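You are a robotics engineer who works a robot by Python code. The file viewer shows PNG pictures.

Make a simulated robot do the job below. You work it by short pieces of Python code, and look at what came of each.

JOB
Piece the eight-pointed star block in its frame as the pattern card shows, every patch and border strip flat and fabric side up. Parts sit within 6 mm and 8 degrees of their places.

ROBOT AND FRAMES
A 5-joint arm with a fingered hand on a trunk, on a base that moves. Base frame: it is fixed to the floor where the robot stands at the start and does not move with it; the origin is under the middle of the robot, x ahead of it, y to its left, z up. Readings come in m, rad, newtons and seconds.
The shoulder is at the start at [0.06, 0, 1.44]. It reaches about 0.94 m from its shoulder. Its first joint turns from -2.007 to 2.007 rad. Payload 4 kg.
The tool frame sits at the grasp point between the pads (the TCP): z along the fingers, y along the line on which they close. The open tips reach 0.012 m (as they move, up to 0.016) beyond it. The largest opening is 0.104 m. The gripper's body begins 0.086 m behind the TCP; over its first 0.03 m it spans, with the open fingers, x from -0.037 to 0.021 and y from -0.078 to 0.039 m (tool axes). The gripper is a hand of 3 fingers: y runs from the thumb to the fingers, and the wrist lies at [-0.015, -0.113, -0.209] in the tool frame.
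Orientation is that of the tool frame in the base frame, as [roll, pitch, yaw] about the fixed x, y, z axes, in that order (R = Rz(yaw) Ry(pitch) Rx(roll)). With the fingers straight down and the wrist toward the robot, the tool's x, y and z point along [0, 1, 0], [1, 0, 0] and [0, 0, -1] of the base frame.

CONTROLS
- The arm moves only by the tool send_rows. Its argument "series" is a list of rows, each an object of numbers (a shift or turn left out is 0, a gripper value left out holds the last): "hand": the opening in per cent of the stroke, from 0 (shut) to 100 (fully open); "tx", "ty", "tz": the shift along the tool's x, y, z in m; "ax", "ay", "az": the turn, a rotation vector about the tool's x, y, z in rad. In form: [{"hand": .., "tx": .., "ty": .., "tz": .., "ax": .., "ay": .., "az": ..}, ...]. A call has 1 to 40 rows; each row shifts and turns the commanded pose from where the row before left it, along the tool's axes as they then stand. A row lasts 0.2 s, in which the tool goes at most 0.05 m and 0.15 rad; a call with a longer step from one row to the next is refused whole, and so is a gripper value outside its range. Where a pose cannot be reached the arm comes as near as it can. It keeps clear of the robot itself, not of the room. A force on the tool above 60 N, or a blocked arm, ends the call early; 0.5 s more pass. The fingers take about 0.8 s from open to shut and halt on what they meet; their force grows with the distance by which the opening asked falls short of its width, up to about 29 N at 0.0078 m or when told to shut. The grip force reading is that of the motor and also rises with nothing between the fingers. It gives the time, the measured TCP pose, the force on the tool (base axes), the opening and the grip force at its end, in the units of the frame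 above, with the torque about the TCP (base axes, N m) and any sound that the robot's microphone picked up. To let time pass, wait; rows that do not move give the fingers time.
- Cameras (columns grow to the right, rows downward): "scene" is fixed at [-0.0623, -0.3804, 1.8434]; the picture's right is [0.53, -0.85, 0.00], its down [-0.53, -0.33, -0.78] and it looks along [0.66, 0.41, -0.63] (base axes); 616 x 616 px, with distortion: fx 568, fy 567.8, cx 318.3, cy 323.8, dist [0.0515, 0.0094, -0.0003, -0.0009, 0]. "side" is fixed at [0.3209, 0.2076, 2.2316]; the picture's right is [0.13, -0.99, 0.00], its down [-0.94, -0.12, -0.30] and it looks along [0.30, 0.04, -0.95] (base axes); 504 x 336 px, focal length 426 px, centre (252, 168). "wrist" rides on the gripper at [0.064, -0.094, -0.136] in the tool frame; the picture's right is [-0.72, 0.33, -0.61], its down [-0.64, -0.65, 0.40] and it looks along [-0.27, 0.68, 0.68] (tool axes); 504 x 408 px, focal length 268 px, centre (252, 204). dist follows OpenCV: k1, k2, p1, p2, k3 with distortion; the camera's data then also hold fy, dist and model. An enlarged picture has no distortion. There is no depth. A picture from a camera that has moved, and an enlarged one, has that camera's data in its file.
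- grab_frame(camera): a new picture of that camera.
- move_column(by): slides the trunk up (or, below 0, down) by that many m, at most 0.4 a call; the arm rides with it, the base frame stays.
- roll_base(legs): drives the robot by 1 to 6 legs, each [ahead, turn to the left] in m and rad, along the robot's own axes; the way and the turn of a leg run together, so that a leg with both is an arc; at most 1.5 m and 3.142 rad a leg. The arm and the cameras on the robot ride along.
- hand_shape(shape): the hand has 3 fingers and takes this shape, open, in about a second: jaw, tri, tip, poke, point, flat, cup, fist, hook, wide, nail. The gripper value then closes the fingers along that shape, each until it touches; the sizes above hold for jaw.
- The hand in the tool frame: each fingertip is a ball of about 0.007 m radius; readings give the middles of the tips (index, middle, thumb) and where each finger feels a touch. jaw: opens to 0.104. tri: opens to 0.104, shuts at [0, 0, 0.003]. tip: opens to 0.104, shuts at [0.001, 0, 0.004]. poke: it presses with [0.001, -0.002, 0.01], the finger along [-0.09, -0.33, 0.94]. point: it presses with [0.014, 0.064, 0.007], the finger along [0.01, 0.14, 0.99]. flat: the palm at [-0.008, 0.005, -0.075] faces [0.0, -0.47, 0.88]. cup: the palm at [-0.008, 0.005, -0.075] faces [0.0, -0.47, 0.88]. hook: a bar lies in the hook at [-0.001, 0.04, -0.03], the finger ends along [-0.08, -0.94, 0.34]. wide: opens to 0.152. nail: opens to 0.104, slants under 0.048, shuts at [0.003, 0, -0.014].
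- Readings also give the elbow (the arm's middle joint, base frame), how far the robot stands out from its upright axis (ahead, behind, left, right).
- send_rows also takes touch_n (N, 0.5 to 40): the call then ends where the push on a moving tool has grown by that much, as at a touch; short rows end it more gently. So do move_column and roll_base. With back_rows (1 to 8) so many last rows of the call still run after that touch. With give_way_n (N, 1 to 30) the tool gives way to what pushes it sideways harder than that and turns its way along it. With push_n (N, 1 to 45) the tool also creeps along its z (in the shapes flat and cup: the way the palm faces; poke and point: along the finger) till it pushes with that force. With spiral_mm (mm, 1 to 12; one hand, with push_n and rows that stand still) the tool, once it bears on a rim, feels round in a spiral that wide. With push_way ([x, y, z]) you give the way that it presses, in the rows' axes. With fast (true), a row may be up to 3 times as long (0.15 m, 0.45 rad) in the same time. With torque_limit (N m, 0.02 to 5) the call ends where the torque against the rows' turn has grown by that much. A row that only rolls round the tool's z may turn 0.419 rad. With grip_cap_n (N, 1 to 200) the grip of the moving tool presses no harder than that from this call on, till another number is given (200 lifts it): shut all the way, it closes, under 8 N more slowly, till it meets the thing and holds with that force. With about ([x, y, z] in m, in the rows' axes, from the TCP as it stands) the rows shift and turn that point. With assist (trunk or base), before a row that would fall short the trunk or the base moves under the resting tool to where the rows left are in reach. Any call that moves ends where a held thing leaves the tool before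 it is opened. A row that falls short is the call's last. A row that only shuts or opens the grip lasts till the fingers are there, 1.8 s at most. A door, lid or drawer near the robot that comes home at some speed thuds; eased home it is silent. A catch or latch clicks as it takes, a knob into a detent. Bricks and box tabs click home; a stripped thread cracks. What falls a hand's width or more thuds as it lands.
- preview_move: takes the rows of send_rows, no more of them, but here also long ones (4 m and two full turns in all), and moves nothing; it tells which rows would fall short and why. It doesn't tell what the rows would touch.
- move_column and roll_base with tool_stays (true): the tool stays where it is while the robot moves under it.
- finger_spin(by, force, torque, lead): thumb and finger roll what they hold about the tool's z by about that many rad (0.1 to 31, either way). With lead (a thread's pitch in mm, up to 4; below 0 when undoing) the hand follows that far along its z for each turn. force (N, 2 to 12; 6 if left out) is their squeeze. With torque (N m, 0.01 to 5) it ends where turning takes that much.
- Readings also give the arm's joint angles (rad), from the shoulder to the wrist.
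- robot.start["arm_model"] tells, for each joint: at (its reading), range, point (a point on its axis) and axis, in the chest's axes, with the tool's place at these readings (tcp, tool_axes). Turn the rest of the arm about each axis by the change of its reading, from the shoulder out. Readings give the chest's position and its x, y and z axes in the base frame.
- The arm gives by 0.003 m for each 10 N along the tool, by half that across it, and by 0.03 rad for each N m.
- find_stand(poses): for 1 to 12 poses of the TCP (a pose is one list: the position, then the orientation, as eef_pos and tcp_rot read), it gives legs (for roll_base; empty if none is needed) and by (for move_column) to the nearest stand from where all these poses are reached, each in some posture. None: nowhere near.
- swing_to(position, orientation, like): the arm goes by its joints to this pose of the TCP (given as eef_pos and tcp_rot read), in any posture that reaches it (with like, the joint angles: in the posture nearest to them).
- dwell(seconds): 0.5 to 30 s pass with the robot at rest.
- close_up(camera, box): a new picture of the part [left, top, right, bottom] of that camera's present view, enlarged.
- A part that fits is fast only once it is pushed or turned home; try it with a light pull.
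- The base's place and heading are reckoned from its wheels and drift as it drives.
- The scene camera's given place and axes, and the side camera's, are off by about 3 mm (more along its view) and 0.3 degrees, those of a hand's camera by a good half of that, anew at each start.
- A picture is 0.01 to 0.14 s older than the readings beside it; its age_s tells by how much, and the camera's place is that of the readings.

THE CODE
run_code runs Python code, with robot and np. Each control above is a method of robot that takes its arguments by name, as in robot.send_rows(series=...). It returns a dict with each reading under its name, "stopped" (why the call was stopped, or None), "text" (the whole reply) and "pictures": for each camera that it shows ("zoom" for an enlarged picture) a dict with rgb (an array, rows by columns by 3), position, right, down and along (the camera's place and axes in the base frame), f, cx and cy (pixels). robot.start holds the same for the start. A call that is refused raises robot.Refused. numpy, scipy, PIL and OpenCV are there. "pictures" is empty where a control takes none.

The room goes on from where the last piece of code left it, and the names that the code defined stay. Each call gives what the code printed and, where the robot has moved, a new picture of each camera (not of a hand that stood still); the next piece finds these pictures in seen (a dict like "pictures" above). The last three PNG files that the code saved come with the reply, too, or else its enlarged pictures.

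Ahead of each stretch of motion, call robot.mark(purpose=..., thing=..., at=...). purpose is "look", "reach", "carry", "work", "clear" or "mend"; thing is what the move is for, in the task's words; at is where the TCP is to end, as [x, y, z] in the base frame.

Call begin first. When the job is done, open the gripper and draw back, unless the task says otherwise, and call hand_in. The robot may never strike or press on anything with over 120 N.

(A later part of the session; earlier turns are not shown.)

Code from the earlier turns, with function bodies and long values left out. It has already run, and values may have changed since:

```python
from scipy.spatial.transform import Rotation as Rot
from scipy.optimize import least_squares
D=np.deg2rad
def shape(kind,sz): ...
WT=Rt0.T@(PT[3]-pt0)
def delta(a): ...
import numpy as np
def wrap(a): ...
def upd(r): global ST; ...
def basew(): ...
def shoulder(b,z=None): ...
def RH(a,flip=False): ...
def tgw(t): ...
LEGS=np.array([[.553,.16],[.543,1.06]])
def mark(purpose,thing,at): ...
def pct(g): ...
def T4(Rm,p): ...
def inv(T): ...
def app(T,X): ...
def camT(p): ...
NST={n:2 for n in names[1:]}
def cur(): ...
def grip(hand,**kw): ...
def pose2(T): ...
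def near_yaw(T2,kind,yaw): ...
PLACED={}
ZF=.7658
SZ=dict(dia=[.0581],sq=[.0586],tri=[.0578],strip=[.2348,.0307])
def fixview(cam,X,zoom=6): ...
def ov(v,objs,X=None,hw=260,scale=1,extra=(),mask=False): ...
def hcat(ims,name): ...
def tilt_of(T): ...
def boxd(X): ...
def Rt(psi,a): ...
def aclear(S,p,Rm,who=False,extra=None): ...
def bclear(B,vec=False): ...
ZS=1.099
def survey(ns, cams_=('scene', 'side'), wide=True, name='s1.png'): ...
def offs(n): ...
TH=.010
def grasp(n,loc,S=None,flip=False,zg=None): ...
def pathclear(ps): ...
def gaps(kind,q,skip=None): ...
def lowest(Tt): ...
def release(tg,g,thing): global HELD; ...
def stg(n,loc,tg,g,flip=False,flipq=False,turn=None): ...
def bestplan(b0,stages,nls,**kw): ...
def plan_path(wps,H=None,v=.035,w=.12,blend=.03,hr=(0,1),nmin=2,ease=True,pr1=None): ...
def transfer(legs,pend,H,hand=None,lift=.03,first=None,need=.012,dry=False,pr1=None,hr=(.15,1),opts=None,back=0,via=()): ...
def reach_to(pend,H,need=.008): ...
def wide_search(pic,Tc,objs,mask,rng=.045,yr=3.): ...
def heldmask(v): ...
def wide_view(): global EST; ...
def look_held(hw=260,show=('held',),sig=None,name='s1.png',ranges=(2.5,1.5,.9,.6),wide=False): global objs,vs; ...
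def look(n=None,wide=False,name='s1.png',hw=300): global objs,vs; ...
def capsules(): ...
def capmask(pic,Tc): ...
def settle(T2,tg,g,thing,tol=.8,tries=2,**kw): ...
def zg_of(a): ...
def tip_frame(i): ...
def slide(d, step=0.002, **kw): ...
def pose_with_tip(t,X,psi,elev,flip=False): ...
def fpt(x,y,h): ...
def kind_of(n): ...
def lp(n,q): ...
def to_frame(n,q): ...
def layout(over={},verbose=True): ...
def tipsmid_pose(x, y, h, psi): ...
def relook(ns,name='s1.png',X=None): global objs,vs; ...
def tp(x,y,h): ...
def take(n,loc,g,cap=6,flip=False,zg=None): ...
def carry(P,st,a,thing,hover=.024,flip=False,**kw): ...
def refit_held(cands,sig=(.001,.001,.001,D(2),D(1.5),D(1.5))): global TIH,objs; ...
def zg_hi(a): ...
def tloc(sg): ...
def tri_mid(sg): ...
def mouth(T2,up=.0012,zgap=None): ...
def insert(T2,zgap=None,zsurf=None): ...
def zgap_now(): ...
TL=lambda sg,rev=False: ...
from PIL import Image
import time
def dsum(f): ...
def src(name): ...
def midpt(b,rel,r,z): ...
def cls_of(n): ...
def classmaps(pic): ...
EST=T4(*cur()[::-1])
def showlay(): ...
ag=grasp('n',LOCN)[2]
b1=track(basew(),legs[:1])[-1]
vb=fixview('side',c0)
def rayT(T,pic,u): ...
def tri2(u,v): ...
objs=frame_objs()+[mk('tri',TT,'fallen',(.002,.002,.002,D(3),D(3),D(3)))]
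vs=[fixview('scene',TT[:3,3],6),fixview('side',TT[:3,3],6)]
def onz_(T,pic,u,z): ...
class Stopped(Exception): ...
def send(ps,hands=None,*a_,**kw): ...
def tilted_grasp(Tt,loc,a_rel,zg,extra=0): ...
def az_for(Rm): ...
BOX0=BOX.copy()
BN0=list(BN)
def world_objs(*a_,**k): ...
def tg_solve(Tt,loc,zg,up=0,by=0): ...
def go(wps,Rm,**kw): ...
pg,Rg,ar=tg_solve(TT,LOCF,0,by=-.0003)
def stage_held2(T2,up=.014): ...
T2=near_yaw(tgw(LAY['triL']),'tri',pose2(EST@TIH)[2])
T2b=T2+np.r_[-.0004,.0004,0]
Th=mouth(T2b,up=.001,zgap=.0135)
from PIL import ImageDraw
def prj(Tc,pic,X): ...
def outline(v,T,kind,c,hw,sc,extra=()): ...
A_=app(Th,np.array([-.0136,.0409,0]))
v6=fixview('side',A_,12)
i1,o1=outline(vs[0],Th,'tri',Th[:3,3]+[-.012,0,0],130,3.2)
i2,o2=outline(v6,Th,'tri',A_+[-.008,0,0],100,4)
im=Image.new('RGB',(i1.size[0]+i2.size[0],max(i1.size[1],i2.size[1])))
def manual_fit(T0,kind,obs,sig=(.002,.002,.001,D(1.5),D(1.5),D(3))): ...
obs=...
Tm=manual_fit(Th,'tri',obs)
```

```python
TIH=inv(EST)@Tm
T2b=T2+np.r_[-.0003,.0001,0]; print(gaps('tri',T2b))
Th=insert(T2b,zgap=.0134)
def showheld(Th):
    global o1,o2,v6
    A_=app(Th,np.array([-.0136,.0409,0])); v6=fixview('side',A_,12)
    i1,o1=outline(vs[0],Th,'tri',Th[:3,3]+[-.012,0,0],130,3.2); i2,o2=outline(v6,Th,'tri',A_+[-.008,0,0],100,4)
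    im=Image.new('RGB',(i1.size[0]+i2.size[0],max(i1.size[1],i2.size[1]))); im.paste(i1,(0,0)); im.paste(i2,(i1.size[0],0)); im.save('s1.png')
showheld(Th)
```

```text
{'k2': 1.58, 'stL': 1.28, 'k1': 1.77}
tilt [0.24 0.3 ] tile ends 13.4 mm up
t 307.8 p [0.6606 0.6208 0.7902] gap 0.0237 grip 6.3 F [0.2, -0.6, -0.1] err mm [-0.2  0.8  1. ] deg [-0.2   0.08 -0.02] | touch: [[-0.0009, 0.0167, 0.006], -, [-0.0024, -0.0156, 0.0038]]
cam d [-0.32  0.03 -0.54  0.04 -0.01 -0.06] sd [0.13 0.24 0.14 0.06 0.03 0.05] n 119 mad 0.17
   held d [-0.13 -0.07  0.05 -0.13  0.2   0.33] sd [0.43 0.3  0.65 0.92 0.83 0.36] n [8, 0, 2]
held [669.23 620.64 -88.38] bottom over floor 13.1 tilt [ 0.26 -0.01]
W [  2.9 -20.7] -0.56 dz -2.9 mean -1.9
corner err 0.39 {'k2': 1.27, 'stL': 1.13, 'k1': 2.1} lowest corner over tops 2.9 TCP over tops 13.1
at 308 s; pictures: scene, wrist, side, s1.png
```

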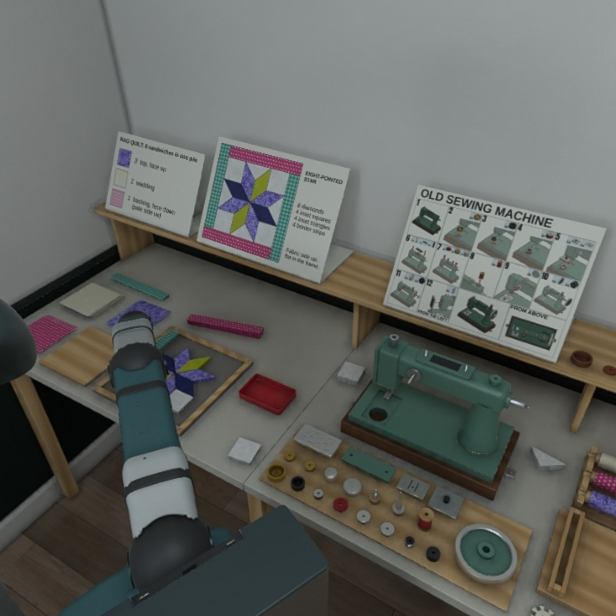

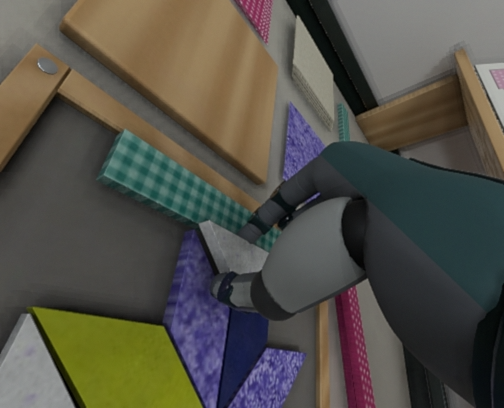

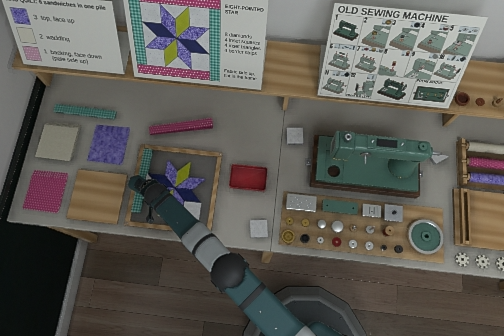

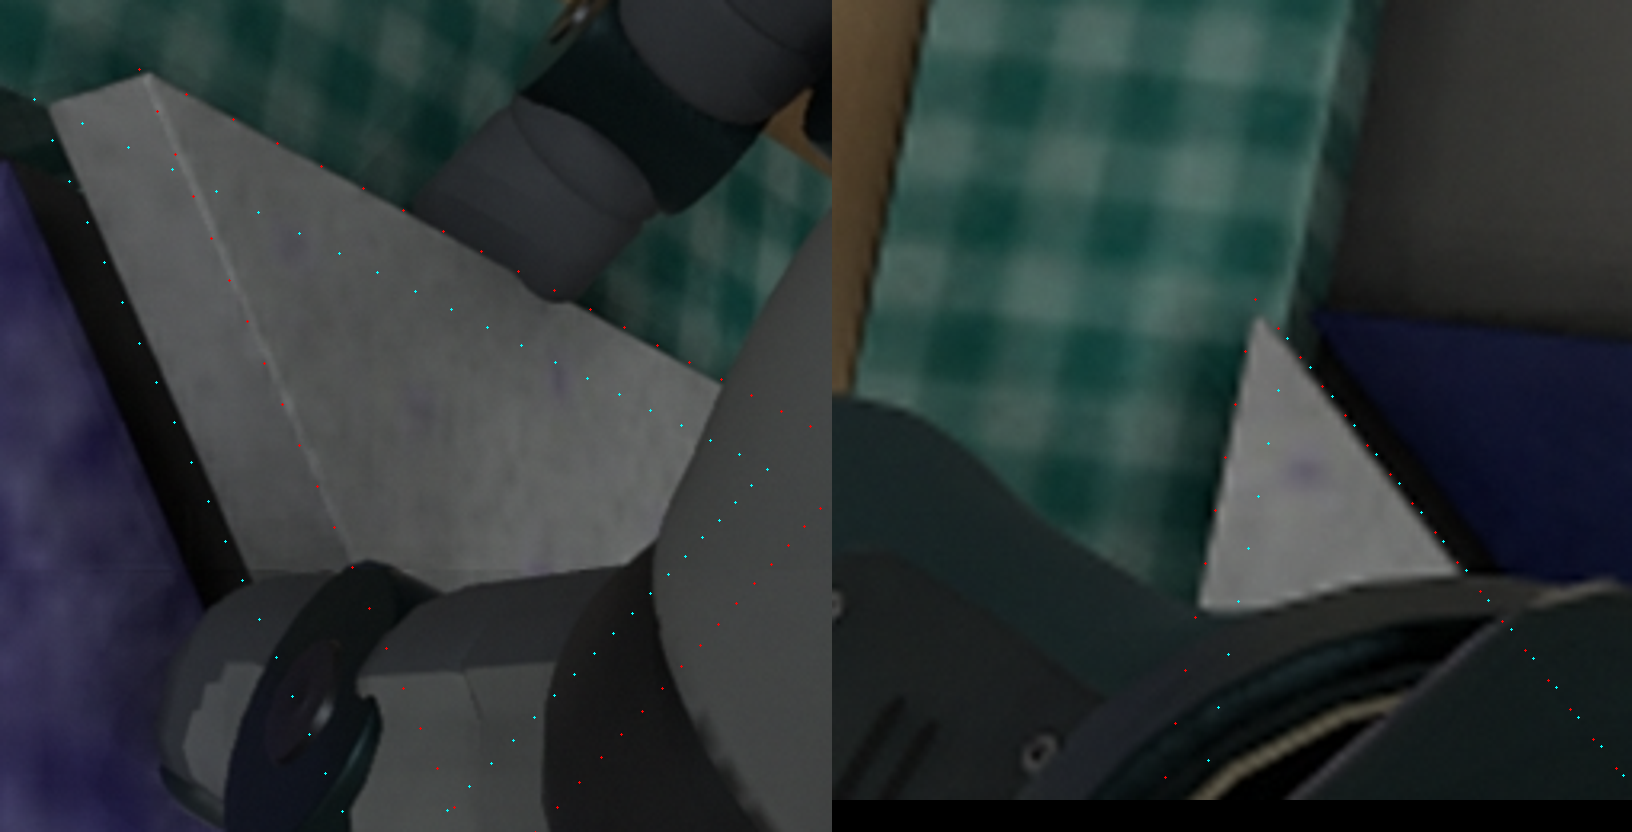

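```python
release('triL',.035,'inset triangle')
```

```text
t 309.2 p [0.66   0.6204 0.7903] gap 0.0347 grip 0.1 F [0.1, -0.3, 0.4] err mm [-0.6  0.4  1.4] deg [-0.1   0.04  0.09]
tips [0.0, 0.0251, 0.0048] [0.0, -0.0254, 0.0026]
cam d [-0.24  0.16  0.2   0.01  0.   -0.02] sd [0.13 0.24 0.14 0.06 0.03 0.05] n 123 mad 0.16
   triL d [-1.07  0.2  -0.02 -0.    0.23 -1.33] sd [0.35 0.27 0.48 0.43 0.4  0.25] n [12, 0, 1]
W [  2.6 -20.2] -0.59 dz -2.9 mean -2.1
triL off [-2.99  0.11 -0.78] z -0.0 tilt [ 0.23 -0.  ] {'k2': 0.43, 'stL': 0.55, 'k1': 2.13}
at 309 s; pictures: scene, wrist, side, s1.png
```

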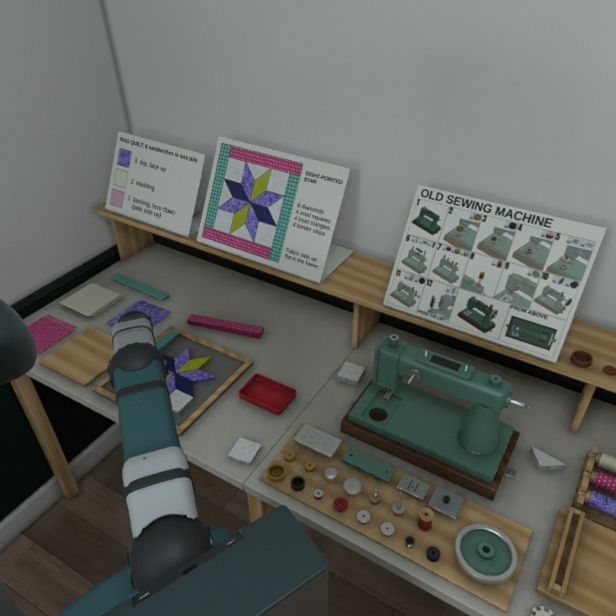

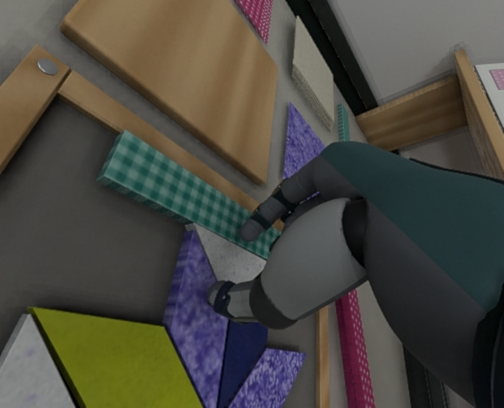

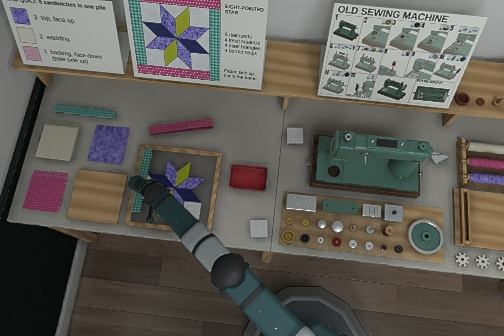

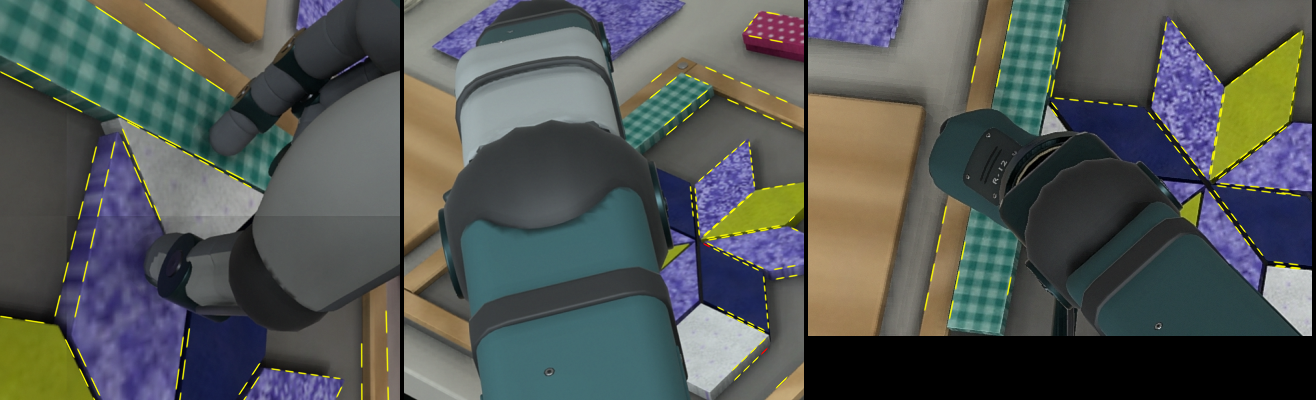

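```python
# true tray in the clearance model
BOX=np.vstack([BOX0,[.698,.792,.208,.347,.70,.782]]); BN=BN0+['tray']
dsum(boxd)
survey(['t2'])
LAY=layout(); showlay()
```

```text
6: np .array|self X float call2 =>X, X .copy|self call0 =>X, X None None build_slice2 None None None build_slice2 build_tuple3 binary_subscr .repeat|self len BOX call1 1 call2 =>Y, Y None None build_slice2 0 0 build_tuple3 copy2 copy2 binary_subscr 0.019 X None None build_slice2 1 build_tuple2 binary_subscr 0.275 - * += swap3 swap2 => 
7: BOX None None build_slice2 0 None 2 build_slice3 build_tuple2 binary_subscr BOX None None build_slice2 1 None 2 build_slice3 build_tuple2 binary_subscr =>hi, lo np .maximum|self lo, Y - Y, hi - call2 =>q np .linalg .norm|self np .maximum|self q 0 call2 2 ('axis',) call2 np .minimum|self q .max|self 2 call1 0 call2 + return_value
   t2 d [-0.1  -0.01  0.    0.    0.    0.  ] sd [0.06 0.08 0.   0.   0.   0.14] n [21, 13]
t2 [ 0.91   -0.3858] 171.2
tightest [(('stN', 'triN'), -0.7), (('stN', 'rim'), -0.61), (('stN', 'rim'), -0.21), (('stN', 'triN'), 0.21), (('stF', 'rim'), 0.51), (('stR', 'rim'), 0.56), (('stR', 'rim'), 0.68)]
{'sqFL': ([73.0, 71.7], 0.3), 'sqNL': ([-74.0, 72.3], 0.5), 'sqFR': ([74.0, -73.5], 0.4), 'triF': ([89.2, -0.9], 180.2), 'triR': ([-0.1, -89.3], 90.0), 'stF': ([119.5, -15.9], 90.1), 'stN': ([-120.6, 15.7], 269.9), 'stR': ([-15.5, -119.5], -0.0)}
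at 309 s; pictures: s1.png
```

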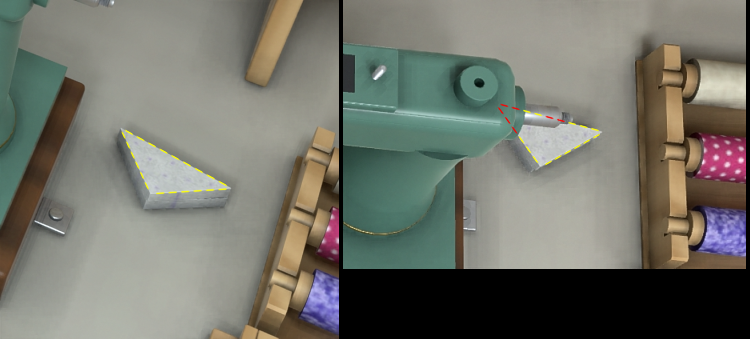

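```python
LOCT=TL(1,True); s_=stg('t2',LOCT,'triR','t',turn=D(-80)); print([np.degrees(wrap(s[1])) for s in s_])
s_=[(s[0],wrap(s[1]),s[2],s[3]) for s in s_]
for a_ in [0,5,10,15,20,25,30]:
    Rm=Rt(s_[0][1],D(a_)); al=s_[0][1]+delta(D(a_)); w=s_[0][0]+Rm@WT; S=np.r_[w[:2]-.6*np.array([np.cos(al),np.sin(al)]),ZS]
    print(a_,round(np.degrees(al)),S[:2],aclear(S,s_[0][0],Rm,True),aclear(S,s_[0][0]+[0,0,.05],Rm,True),aclear(S,s_[0][0],Rm).round(3))
t0=time.time()
P=bestplan(basew(),s_,[[1,2],[2,2],[2,3]],amax=D(36),tries=5,pre=25); print(time.time()-t0)
Image.fromarray(np.zeros((8,8,3),np.uint8)).save('s.png')
```

```text
[np.float64(13.69764557744735), np.float64(-66.42711134336871)]
0 14 [ 0.2181 -0.5725] (0.034, 4, 'pillar') (0.018, 4, 'shaft') [0.099 0.533 0.071 0.044 0.039 0.216 0.034 0.034 0.108 0.355 0.04  1.434 0.549]
5 20 [ 0.2426 -0.6563] (0.034, 4, 'shaft') (0.022, 4, 'shaft') [0.099 0.536 0.069 0.047 0.051 0.227 0.034 0.046 0.114 0.369 0.036 1.446 0.562]
10 27 [ 0.2734 -0.7349] (0.032, 3, 'rack') (0.029, 4, 'shaft') [0.1   0.539 0.068 0.049 0.064 0.239 0.037 0.059 0.118 0.382 0.032 1.459 0.575]
15 33 [ 0.3086 -0.8063] (0.026, 3, 'rack') (0.038, 4, 'shaft') [0.1   0.541 0.066 0.052 0.077 0.252 0.044 0.072 0.119 0.396 0.026 1.472 0.589]
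20 38 [ 0.3457 -0.8694] (0.02, 3, 'rack') (0.049, 4, 'shaft') [0.102 0.543 0.065 0.054 0.09  0.265 0.053 0.085 0.12  0.409 0.02  1.484 0.602]
25 43 [ 0.3827 -0.9241] (0.014, 3, 'rack') (0.048, 6, 'rack') [0.104 0.546 0.064 0.057 0.103 0.278 0.064 0.098 0.12  0.421 0.014 1.487 0.607]
30 47 [ 0.4182 -0.9709] (0.008, 3, 'rack') (0.045, 6, 'rack') [0.105 0.548 0.063 0.059 0.116 0.291 0.076 0.103 0.121 0.424 0.008 1.489 0.609]
[1, 2] no plan
[2, 2] cost 3.16 a {'t': 11} [(-0.03, 31), (-0.75, 1)] -> (0.26 -0.81 h99) al27 r0.63 | [(1.01, -5), (0.61, -42)] -> (0.33 0.76 h51) al-52 r0.35
[2, 3] cost 3.26 a {'t': 11} [(-0.03, 31), (-0.75, 1)] -> (0.26 -0.81 h99) al27 r0.63 | [(0.88, -4), (0.55, -26), (0.19, -18)] -> (0.33 0.76 h51) al-52 r0.35
5.794001340866089
at 309 s; pictures: s.png
```

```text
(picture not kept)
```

```python
print(LEGS)
zf_=robot.close_up(camera='side',box=[280,186,504,336])['pictures']['zoom']
Tz=vb['Tc']@inv(camT(vb['pic']))@camT(zf_)
im=Image.fromarray(np.clip(np.asarray(zf_['rgb']).astype(float)*1.6,0,255).astype('uint8')).resize((1008,672),Image.BICUBIC); d=ImageDraw.Draw(im)
for b in [P['B'][0][0]]:
    for t in np.linspace(0,2*np.pi,80):
        u=prj(Tz,zf_,np.r_[b[:2]+.33*np.array([np.cos(t),np.sin(t)]),0.0])[0]*2; d.ellipse([u[0]-2,u[1]-2,u[0]+2,u[1]+2],fill='red')
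im.save('s1.png')
```

```text
[[0.553 0.16 ]
 [0.543 1.06 ]]
at 309 s; pictures: s1.png
```

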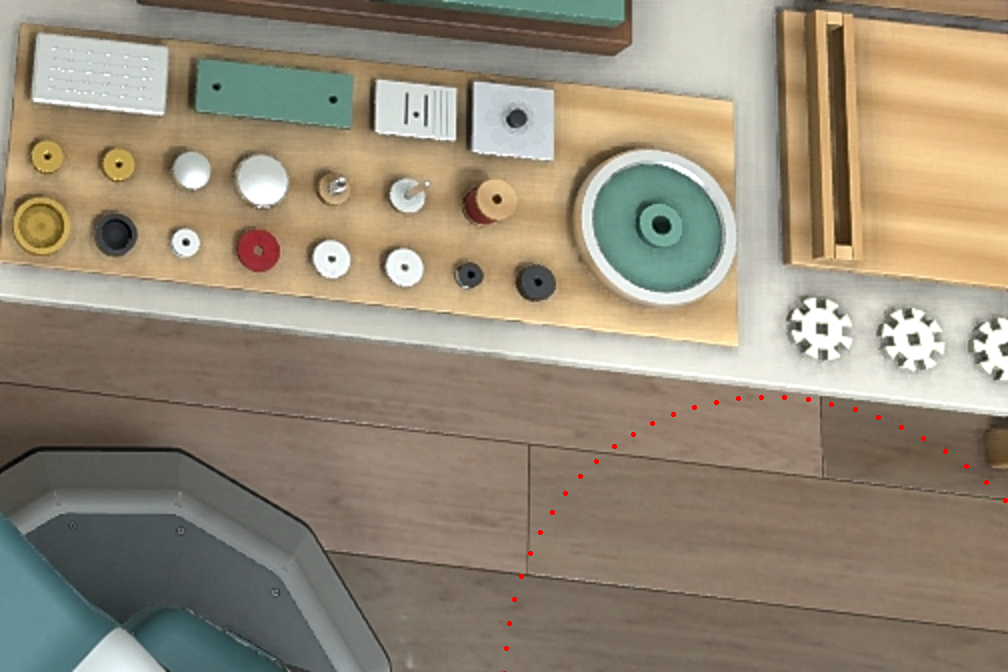

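```python
for u in [(987,466),(987,432),(1007,468)]: print(onz_(Tz,zf_,np.array(u)/2,0))
c=onz_(Tz,zf_,np.array((987,466))/2,0); LEGS=np.vstack([LEGS,[c[0]+.02,c[1]-.02]]); print(LEGS)
P=bestplan(basew(),s_,[[2,2]],amax=D(36),tries=6,pre=30)
print(bclear(P['B'][0][0],True).ravel(),bclear(P['B'][1][0],True).ravel())
b1=P['B'][0][0]; pg,Rg,ag=grasp('t2',LOCT,shoulder(b1,ZS),False); print(pg,np.degrees(ag))
for hv in [.035,.05,.06]:
  for bk in [0,20,40]:
    try: print(hv,bk,end=' '); transfer(P['legs'][0],pg+[0,0,hv],RH(ag,False),lift=.035,dry=True,back=D(bk),need=.02)
    except Exception as e: pass
Image.fromarray(np.zeros((8,8,3),np.uint8)).save('s.png')
```

```text
[ 0.5484 -1.0122  0.    ]
[ 0.5857 -1.0136  0.    ]
[ 0.5492 -1.0343  0.    ]
[[ 0.553   0.16  ]
 [ 0.543   1.06  ]
 [ 0.5684 -1.0322]]
[2, 2] Traceback (most recent call last):
  File "code163", line 4, in <module>
    P=bestplan(basew(),s_,[[2,2]],amax=D(36),tries=6,pre=30)
ValueError: cannot reshape array of size 112 into shape (6,2,8)
at 309 s; pictures: none, as the robot has not moved
```

```python
_bc0=bclear
def bclear(B,vec=False):
    o=_bc0(B,True); o=np.concatenate([o[:1],np.minimum(o[1:2],o[2:3]),o[3:]],0)
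    return o if vec else o.min(0)
P=bestplan(basew(),s_,[[2,2]],amax=D(36),tries=6,pre=30)
print(bclear(P['B'][0][0],True).ravel(),bclear(P['B'][1][0],True).ravel())
b1=P['B'][0][0]; pg,Rg,ag=grasp('t2',LOCT,shoulder(b1,ZS),False); print(pg,np.degrees(ag))
for hv in [.035,.05,.06]:
  for bk in [0,20,40]:
    try: print(hv,bk,end=' '); transfer(P['legs'][0],pg+[0,0,hv],RH(ag,False),lift=.035,dry=True,back=D(bk),need=.02)
    except Exception as e: pass
Image.fromarray(np.zeros((8,8,3),np.uint8)).save('s.png')
```

```text
[2, 2] cost 3.16 a {'t': 11} [(-0.03, 31), (-0.75, 1)] -> (0.26 -0.81 h99) al27 r0.63 | [(1.01, -5), (0.61, -42)] -> (0.33 0.76 h51) al-52 r0.35
[0.7005 0.0576 1.6306 0.045  0.1405 0.4095] [0.2796 0.0526 0.045  0.045  0.0792 0.4708]
[ 0.9082 -0.3898  0.7801] 10.533760464002592
0.035 0 transfer (0.25, 0.05) (0.043, 14, 'parts') (0.036, 14, 'rack') rows 18 legs [(-0.029, 30.8), (-0.749, 1.2)]
0.035 20 transfer (0.1, 0.05) (0.068, 15, 'tray') (0.043, 14, 'parts') rows 14 legs [(-0.029, 30.8), (-0.749, 1.2)]
0.035 40 transfer (0, 0.032) (0.114, 15, 'tray') (0.025, 14, 'parts') rows 10 legs [(-0.029, 30.8), (-0.749, 1.2)]
0.05 0 transfer (0.25, 0.05) (0.057, 14, 'bed') (0.051, 14, 'rack') rows 18 legs [(-0.029, 30.8), (-0.749, 1.2)]
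0.05 20 transfer (0.05, 0.025) (0.058, 15, 'tray') (0.024, 14, 'bed') rows 14 legs [(-0.029, 30.8), (-0.749, 1.2)]
0.05 40 transfer (0, 0.02) (0.116, 15, 'tray') (0.028, 14, 'parts') rows 10 legs [(-0.029, 30.8), (-0.749, 1.2)]
0.06 0 transfer (0.25, 0.05) (0.055, 5, 'pin') (0.061, 14, 'rack') rows 18 legs [(-0.029, 30.8), (-0.749, 1.2)]
0.06 20 transfer (0.05, 0.025) (0.067, 15, 'tray') (0.025, 5, 'pillar') rows 14 legs [(-0.029, 30.8), (-0.749, 1.2)]
0.06 40 transfer (0, 0.02) (0.121, 15, 'tray') (0.038, 14, 'parts') rows 10 legs [(-0.029, 30.8), (-0.749, 1.2)]
at 309 s; pictures: s.png
```

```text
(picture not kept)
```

```python
S1=shoulder(b1,ZS); d_=(pg-S1)[:2]; r_=np.hypot(*d_); pm=np.r_[S1[:2]+d_*(r_-.25)/r_,.875]
mark('reach','inset triangle',pg)
transfer(P['legs'][0],pm,RH(ag,False),hand=pct(.046),lift=.035,opts=[(0,0)],need=.03)
look('t2',wide=True)
```

```text
transfer (0, 0) (0.053, 14, 'bed') (0.046, 14, 'rack') rows 18 legs [(-0.029, 30.8), (-0.749, 1.2)]
t 313.3 p [ 0.6788 -0.0123  0.8762] gap 0.0464 grip 0.1 F [-0.3, 1.1, -0.6] err mm [1.1 1.5 1.2] deg [ 0.07  0.01 -0.11]
t 318.9 p [ 0.6882 -0.5078  0.877 ] gap 0.0464 grip 0.0 F [-1.6, -1.5, -0.4]
base [ 0.2639 -0.8143] 99.2
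wide [-3.8 -6. ] -0.8 score 13 of 42 pts
cam d [ 3.6  -1.67 -1.56 -0.09  0.14  0.36] sd [1.34 1.77 0.93 0.11 0.1  0.28] n 21 mad 0.20
cam d [ 1.55 -0.27 -0.5  -0.03  0.05  0.13] sd [1.08 1.27 0.78 0.09 0.08 0.2 ] n 21 mad 0.11
   t2 d [-0.09  0.02  0.    0.    0.   -0.42] sd [0.49 0.49 0.   0.   0.   0.26] n [21]
W [  5.8 -24.5] -0.86 dz -3.5 mean -2.4
base [ 0.2634 -0.8199] 98.9 clear [0.706 0.056 1.636 0.047]
at 319 s; pictures: scene, wrist, side, s1.png
```

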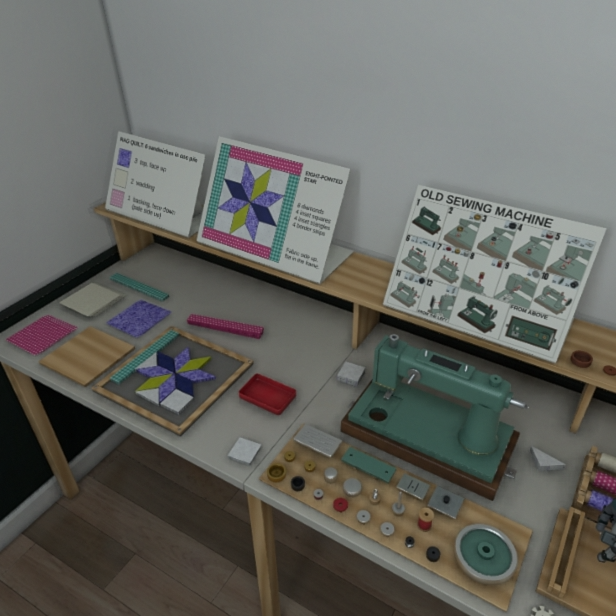

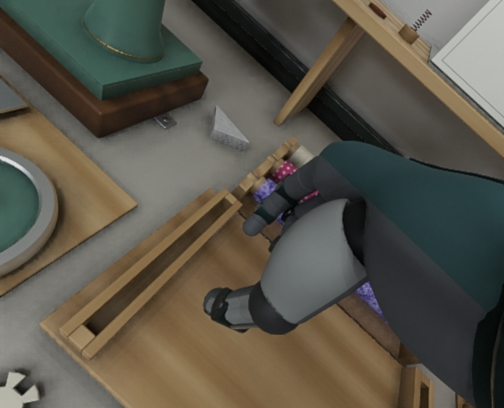

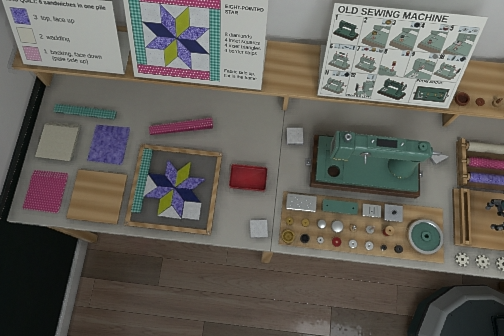

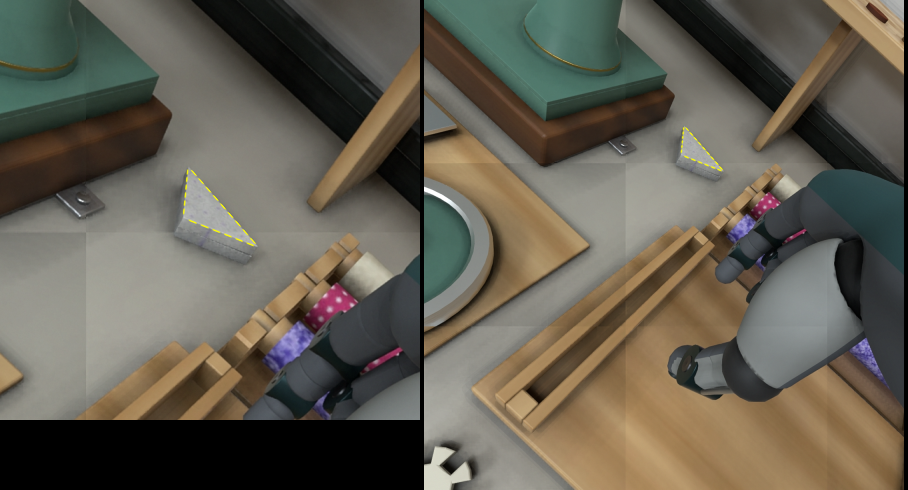

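```python
dsum(survey)
old={k:offs(k) for k in PLACED}
survey(list(PLACED),wide=False)
for k in PLACED: print(k,old[k],offs(k))
pg,Rg,ag=grasp('t2',LOCT,zg=.001); p0,_=cur()
wps=[np.r_[p0[:2]+.75*(pg[:2]-p0[:2]),.86],pg+[0,0,.034]]
ps,u=plan_path(wps,RH(ag),v=.035,blend=.05); print(np.degrees(ag),[pathclear([q]) for q in ps])
```

```text
72: build_list0 =>ims 
73: ns get_iter extended_arg2 for_iter =>n 
74: frame_objs call0 placed_objs None call1 + names 1 None binary_slice get_iter m swap2 build_list0 swap2 get_iter for_iter =>m NST m binary_subscr 0 bool(>) pop_jump_if_true jump_backward mk KIND m binary_subscr Tp poses m binary_subscr ZT TH NST m binary_subscr * + call2 m None NST m binary_subscr 1 == ('bottom',) call5 list_append2 jump_backward end_for swap2 =>m + =>ob 
75: getobj ob, n call2 =>o, o 'T' binary_subscr None 3 build_slice2 3 build_tuple2 binary_subscr .copy|self call0 =>c, cams_ get_iter k swap2 build_list0 swap2 get_iter for_iter =>k fixview k, c o 'kind' binary_subscr 'strip' bool(!=) pop_jump_if_false 6 jump_forward 4.5 call3 list_append2 jump_backward end_for =>V =>k 
76: wide extended_arg1 pop_jump_if_false 
77: None =>best, o 'T' binary_subscr .copy|self call0 =>T0 
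78: np .arange|self -8 8.1 o 'kind' binary_subscr 'strip' bool(!=) pop_jump_if_false 2 jump_forward 0.8 call3 get_iter for_iter =>dy 
79: T0 T4 Rz D dy call1 call1 build_list0 (0, 0, 0) list_extend1 call2 @ o 'T' => 0 =>sc build_list0 =>ds 
80: V get_iter for_iter =>v 
81: coarse v 'pic' binary_subscr v 'Tc' binary_subscr ob v 'mask' binary_subscr n build_list1 0.005 3 ('which', 'rng', 'maxd') call7 unpack_sequence2 =>d =>s sc s += =>sc ds .append|self s d build_tuple2 call1 jump_backward 
80: end_for 
82: best pop_jump_if_none sc, best 0 binary_subscr bool(>) pop_jump_if_true jump_backward sc, dy max ds <code object <lambda> at 0x7fde98bc6870, file "<string>", line 82> make_function ('key',) call2 1 binary_subscr build_tuple3 =>best jump_backward 
78: end_for 
83: T0 T4 Rz D best 1 binary_subscr call1 call1 build_list0 (0, 0, 0) list_extend1 call2 @ o 'T' => o 'T' binary_subscr None 3 build_slice2 3 build_tuple2 copy2 copy2 binary_subscr best 2 binary_subscr += swap3 swap2 => 
84: 0.002 0.002 1e-05 1e-05 1e-05 D 2 call1 build_tuple6 o 'free' => fitm V, ob n build_list1 (2.0, 1.2, 0.8, 0.6) ('show', 'ranges') call4 pose2 o 'T' binary_subscr call1 =>q 
85: n PLACED contains_op0 pop_jump_if_false PLACED n binary_subscr 0 binary_subscr q build_tuple2 PLACED n => print n 'off' offs n call1 call3 jump_forward 
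86: q poses n => KNOWN .add|self n call1 print n q None 2 binary_slice round deg q 2 binary_subscr call1 2 call2 call3 
87: ims, V get_iter v swap2 build_list0 swap2 get_iter for_iter =>v ov v ob v 'name' binary_subscr 'scene' bool(==) pop_jump_if_false 0.55 jump_forward 0.8 ('scale',) call3 list_append2 jump_backward end_for swap2 =>v += =>ims extended_arg2 jump_backward 
73: end_for 
88: name pop_jump_if_false hcat ims, name call2 return_const0 return_const0 
None: swap2 
74: swap2 =>m reraise0 
None: swap2 
75: swap2 =>k reraise0 
None: swap2 
87: swap2 =>v reraise0
   k4 d [-0.02 -0.07  0.    0.    0.    0.05] sd [0.09 0.06 0.   0.   0.   0.09] n [24, 24]
k4 off [-0.11  0.97 -0.38]
   k0 d [ 0.31  0.47  0.    0.    0.   -0.06] sd [0.1  0.07 0.   0.   0.   0.1 ] n [24, 24]
k0 off [ 0.05 -1.72  0.4 ]
   k2 d [-0.16 -0.75  0.    0.    0.    0.56] sd [0.06 0.15 0.   0.   0.   0.1 ] n [24, 28]
k2 off [-0.46 -2.37  0.91]
   stL d [ 0.03  0.19  0.    0.    0.   -0.18] sd [0.12 0.07 0.   0.   0.   0.06] n [36, 33]
stL off [-0.58  0.38 -0.05]
   k7 d [-1.05  0.33  0.    0.    0.    0.54] sd [0.13 0.06 0.   0.   0.   0.11] n [29, 20]
k7 off [-0.06 -0.82  0.92]
   k6 d [ 0.01 -0.01  0.    0.    0.    0.05] sd [0.07 0.13 0.   0.   0.   0.12] n [30, 32]
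k6 off [ 1.7  -2.92  1.02]
   k3 d [-0.08 -0.    0.    0.    0.   -0.07] sd [0.12 0.06 0.   0.   0.   0.11] n [24, 25]
k3 off [-3.29  0.09  0.75]
   triN d [ 0.1  -0.43  0.    0.    0.   -0.6 ] sd [0.06 0.1  0.   0.   0.   0.16] n [30, 16]
triN off [-3.66 -1.8  -1.34]
   k5 d [-0.22 -0.18  0.    0.    0.    0.12] sd [0.05 0.09 0.   0.   0.   0.08] n [24, 26]
k5 off [ 0.02 -0.89 -0.54]
   sqNR d [-0.24 -0.3   0.    0.    0.    0.05] sd [0.06 0.06 0.   0.   0.   0.15] n [35, 24]
sqNR off [-1.06 -1.36  0.6 ]
   k1 d [0.17 0.35 0.   0.   0.   0.02] sd [0.06 0.09 0.   0.   0.   0.09] n [24, 26]
k1 off [0.56 1.38 0.63]
   triL d [-0.29  0.05  0.    0.    0.   -0.07] sd [0.08 0.05 0.   0.   0.   0.13] n [21, 21]
triL off [-3.28  0.17 -0.85]
k4 [-0.09  1.03 -0.43] [-0.11  0.97 -0.38]
k0 [-0.27 -2.18  0.46] [ 0.05 -1.72  0.4 ]
k2 [-0.29 -1.62  0.35] [-0.46 -2.37  0.91]
stL [-0.62  0.19  0.13] [-0.58  0.38 -0.05]
k7 [ 0.98 -1.17  0.37] [-0.06 -0.82  0.92]
k6 [ 1.69 -2.91  0.97] [ 1.7  -2.92  1.02]
k3 [-3.21  0.09  0.82] [-3.29  0.09  0.75]
triN [-3.75 -1.37 -0.74] [-3.66 -1.8  -1.34]
k5 [ 0.24 -0.71 -0.66] [ 0.02 -0.89 -0.54]
sqNR [-0.81 -1.06  0.55] [-1.06 -1.36  0.6 ]
k1 [0.39 1.03 0.62] [0.56 1.38 0.63]
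triL [-2.99  0.11 -0.78] [-3.28  0.17 -0.85]
10.968891039699205 [(0.045, 14, 'rack'), (0.043, 14, 'rack'), (0.04, 14, 'rack'), (0.038, 15, 'rack'), (0.035, 15, 'rack'), (0.036, 15, 'rack'), (0.039, 15, 'rack'), (0.047, 15, 'rack'), (0.036, 4, 'shaft'), (0.03, 4, 'shaft')]
at 319 s; pictures: none, as the robot has not moved
```

```python
send(ps)
look('t2',wide=True)
```

```text
t 321.3 p [ 0.9087 -0.3898  0.8156] gap 0.0464 grip 0.1 F [0.0, 0.3, 0.3] err mm [0.6 0.1 2.8] deg [0.02 0.04 0.08]
wide [-3. -6.] -0.8 score 13 of 42 pts
cam d [-0.11  1.15  0.01 -0.    0.    0.41] sd [1.04 0.93 1.16 0.12 0.12 0.34] n 13 mad 0.13
cam d [ 0.37  2.57  0.16  0.02 -0.    0.21] sd [0.86 0.72 0.95 0.1  0.1  0.24] n 14 mad 0.07
   t2 d [-0.02 -0.16  0.    0.    0.   -0.19] sd [0.49 0.49 0.   0.   0.   0.26] n [14]
W [  4.4 -23.5] -1.01 dz -2.6 mean -2.5
base [ 0.26   -0.8195] 98.7 clear [0.706 0.059 1.635 0.051]
at 321 s; pictures: scene, wrist, side, s1.png
```

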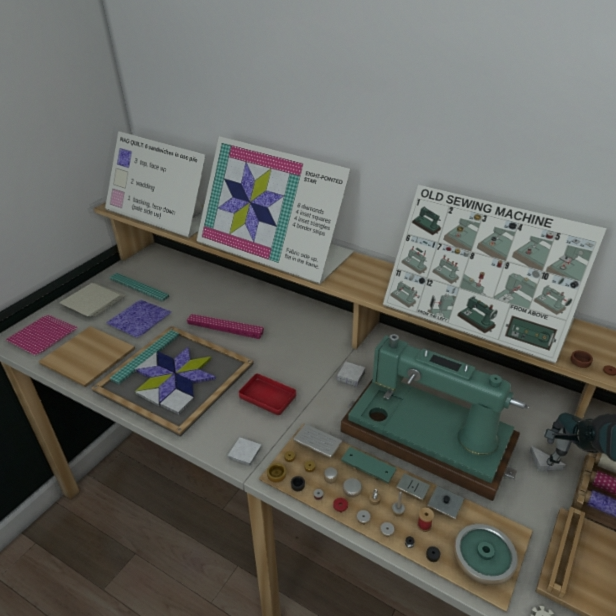

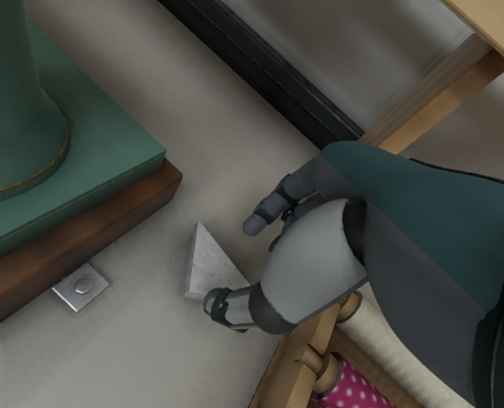

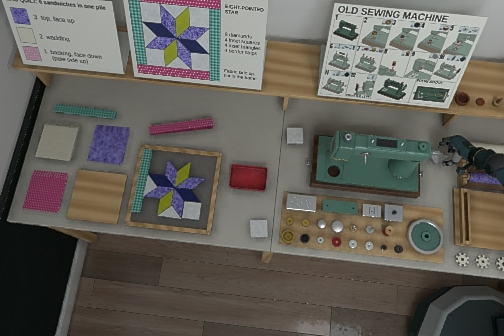

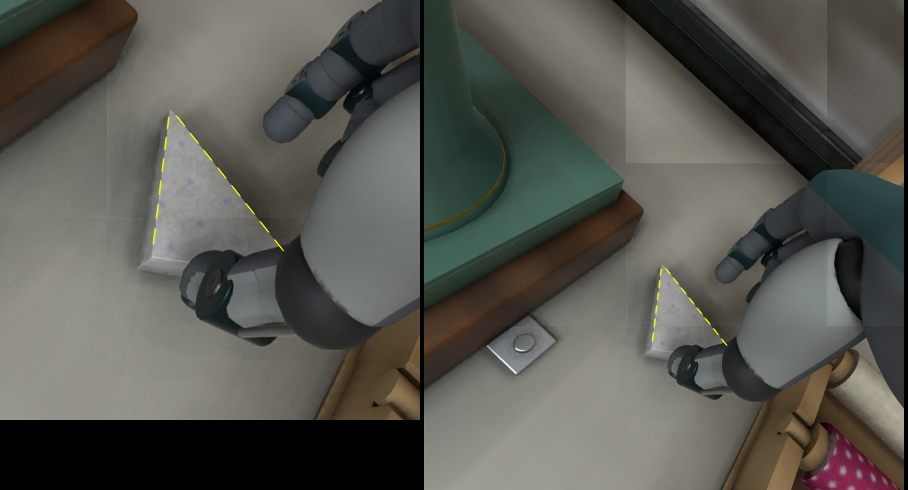

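```python
Th=take('t2',LOCT,.046,zg=.001)
print(TIH[:3,3],NST,(inv(Th)@EST)[:3,3]); print('tips in tile',app(inv(TIH),np.array(ST['r']['fingertips'])[[0,2]]))
```

```text
a 11.0 [[(5.3, 't2'), (474.1, 'sq2'), (658.3, 'sq1')], [(5.9, 't2'), (487.2, 'sq2'), (643.1, 'sq1')]] (0.029, 3, 'rack')
t 322.8 p [ 0.9081 -0.3901  0.7769] gap 0.0464 grip 0.0 F [0.3, 0.6, 0.5] err mm [ 0.  -0.1 -1.9] deg [ 0.12 -0.06 -0.01]
t 323.9 p [ 0.9081 -0.3902  0.7773] gap 0.0349 grip 3.5 F [0.6, -0.5, -0.8] err mm [ 0.  -0.2 -1.2] deg [ 0.07 -0.18  0.02] | touch: [[0.0018, 0.0182, 0.0042], -, [0.0029, -0.0181, 0.0032]]
tips [-0.0002, 0.0232, 0.0042] [-0.0006, -0.0243, 0.0032]
cam d [-0.86  0.14  1.15  0.   -0.01  0.06] sd [0.55 0.51 0.59 0.1  0.1  0.23] n 20 mad 0.22
   t2 d [ 1.77 -0.51  0.    0.    0.   -1.68] sd [0.47 0.5  0.   0.   0.   1.09] n [2, 7, 2]
   held d [-0.85  0.37  0.28 -0.32 -0.07 -0.22] sd [0.42 0.13 0.45 0.42 0.64 0.31] n [15, 15, 10]
held [ 908.19 -385.49  170.43] bottom over floor 3.5 tilt [-0.15  0.3 ]
W [  3.5 -25.1] -0.9 dz -0.8 mean -2.4
[0.0038 0.0019 0.0012] {'sq1': 1, 'sq2': 2, 'p1': 0, 'p2': 0, 'g': 0, 'n': 0, 't1': 0, 't2': 1, 'pk': 2, 'tl': 1, 'tmp': 0} [0.0002 0.0044 0.0004]
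tips in tile [[-0.0209 -0.0052 -0.0038]
 [ 0.0226  0.0137 -0.0028]]
at 324 s; pictures: scene, wrist, side, s1.png
```

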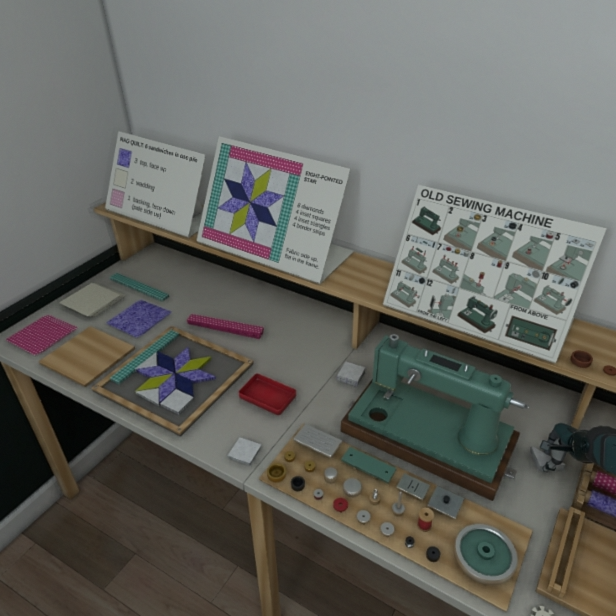

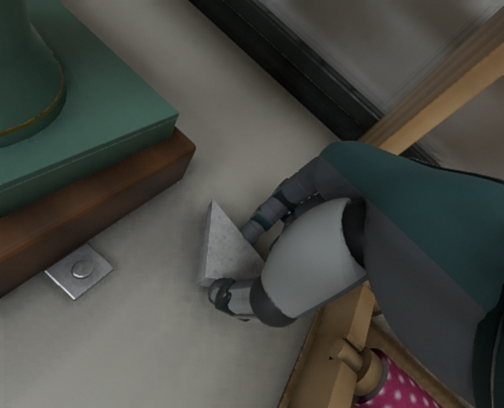

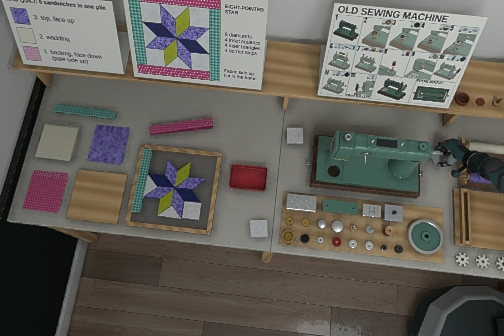

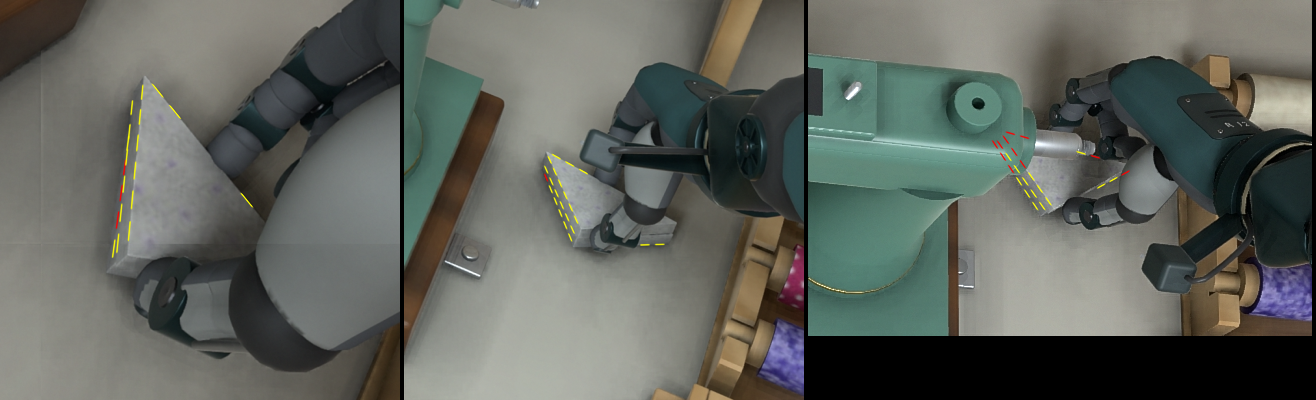

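```python
r=grip(0,grip_cap_n=6)
Th=look_held(sig=(.001,.001,.001,D(1),D(1),D(2))); print(TIH[:3,3],(inv(Th)@EST)[:3,3])
```

```text
t 324.6 p [ 0.9079 -0.3901  0.7773] gap 0.0324 grip 3.3 F [1.0, 0.8, -0.1] err mm [ 0.6 -0.3 -2.4] deg [ 0.05 -0.06  0.04] | touch: [[0.0031, 0.0183, 0.004], -, [0.003, -0.0184, 0.0042]]
tips [0.0011, 0.0212, 0.0043] [0.0, -0.023, 0.0035]
cam d [-0.35 -0.03  0.19 -0.    0.    0.07] sd [0.6  0.52 0.66 0.1  0.1  0.23] n 15 mad 0.08
   t2 d [ 1.06 -0.11  0.    0.    0.   -0.44] sd [0.82 0.74 0.   0.   0.   2.09] n [0, 4, 3]
   held d [-0.23  0.38  0.09 -0.07  0.15  0.58] sd [0.54 0.15 0.63 0.44 0.83 0.37] n [15, 16, 10]
held [ 907.53 -385.09  171.08] bottom over floor 3.7 tilt [-0.02  0.4 ]
W [  2.6 -26.3] -0.81 dz -0.5 mean -2.3
[0.0042 0.0017 0.0012] [-0.0001  0.0046  0.0003]
at 325 s; pictures: scene, wrist, side, s1.png
```

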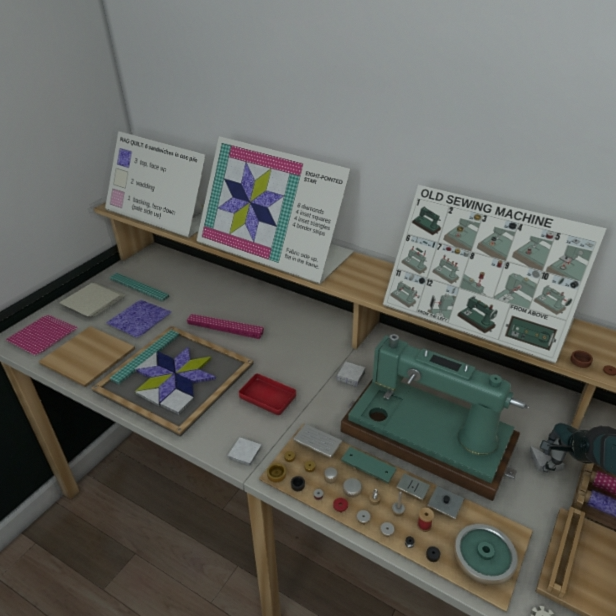

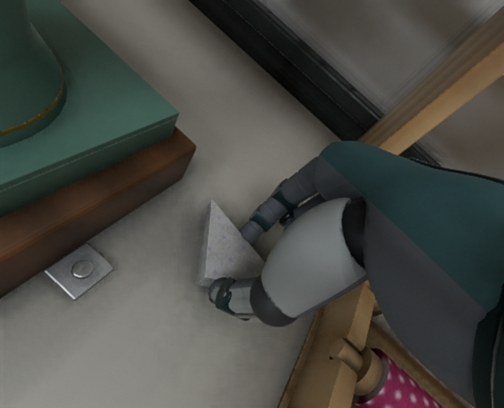

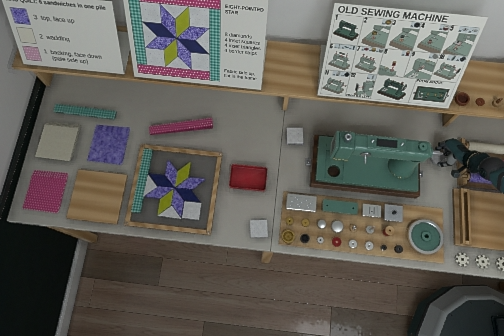

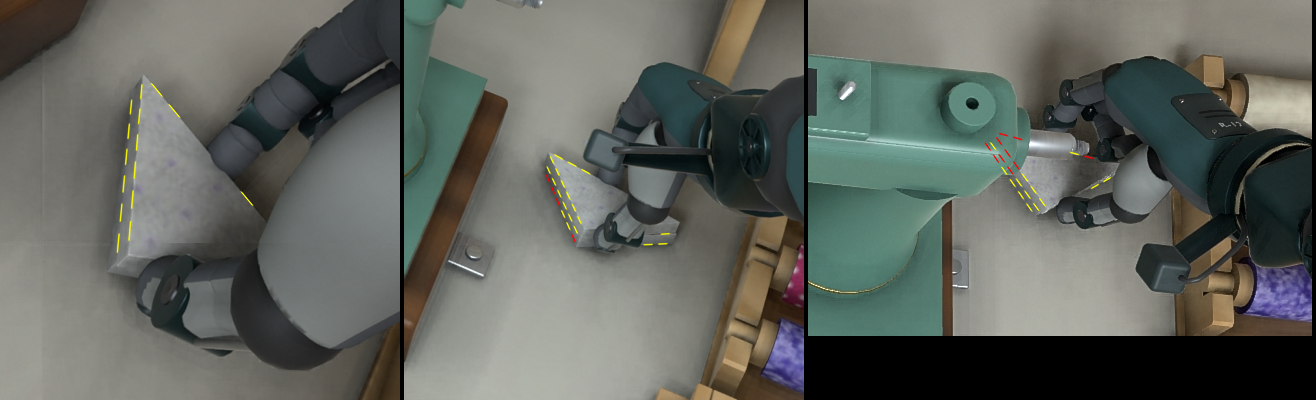

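```python
T2=near_yaw(tgw(LAY['triR']),'tri',pose2(EST@TIH)[2]-D(80)); st,a,xq=stage_held2(T2)
mark('carry','inset triangle',st[0])
p0,R0=cur(); r=send(go([p0+[0,0,.009]],R0,v=.0025,nmin=5))
Th=look_held(sig=(.001,.001,.001,D(1),D(1),D(2))); print(TIH[:3,3],(inv(Th)@EST)[:3,3]); print(r['text'][:900])
```

```text
(0.025, 18, 'bed')
t 326.3 p [ 0.907  -0.3916  0.7883] gap 0.0294 grip 5.9 F [0.6, 0.3, -0.9] err mm [ 0.1 -1.9 -0.6] deg [-0.04 -0.2   0.13] | touch: [[0.002, 0.0172, 0.0046], -, [0.0022, -0.0166, 0.0037]]
cam d [-0.15 -0.64  0.6  -0.01 -0.    0.09] sd [0.61 0.53 0.67 0.1  0.1  0.22] n 20 mad 0.17
   t2 d [ 1.59 -1.5   0.    0.    0.    1.25] sd [0.3  0.34 0.   0.   0.   0.83] n [4, 13, 1]
   held d [-0.22  0.15  0.41 -0.5  -0.15  0.02] sd [0.54 0.14 0.63 0.45 0.82 0.37] n [14, 15, 10]
held [ 907.17 -385.77  171.18] bottom over floor 13.7 tilt [-0.32  0.87]
W [  2.9 -25.3] -0.81 dz -0.8 mean -2.1
[0.0044 0.0014 0.0008] [-0.0004  0.0047 -0.0001]
t: 326.3
eef_pos: [0.9095, -0.3524, 0.7906]
tcp_rot: [3.138, -0.191, 1.818]
force: [0.6, 0.3, -0.9]
wrist_torque: [-0.02, -0.01, 0.01]
finger_gap: 0.0294
gripper_force: 5.9
shape: tip
fingertips: [[0.0009, 0.0222, 0.0044], [-0.008, -0.0029, -0.0568], [0.0, -0.0216, 0.0033]]
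touch: [[0.002, 0.0172, 0.0046], -, [0.0022, -0.0166, 0.0037]]
joint angles: [1.243, 1.204, 0.0, 1.045, 0.0, 0.22, 0.312]
elbow: [0.551, -0.5745, 1.1887]
joints allow a turn about the tool's z of: [0.0, 0.0]
trunk travel left (down, up): [-0.613, 0.377]
robot x, y, heading: [0.2695, -0.7914, 1.741]
stands out: [0.37, 0.286, 0.326, 0.752]
chest position: [0.268, -0.7908, 1.1007]
chest axes: [[-0.1653, 0.9862, 0.0], [-0.9862, -0.1653, 0.0001], [0.0001, 0.0, 1.0]]
at 326 s; pictures: scene, wrist, side, s1.png
```

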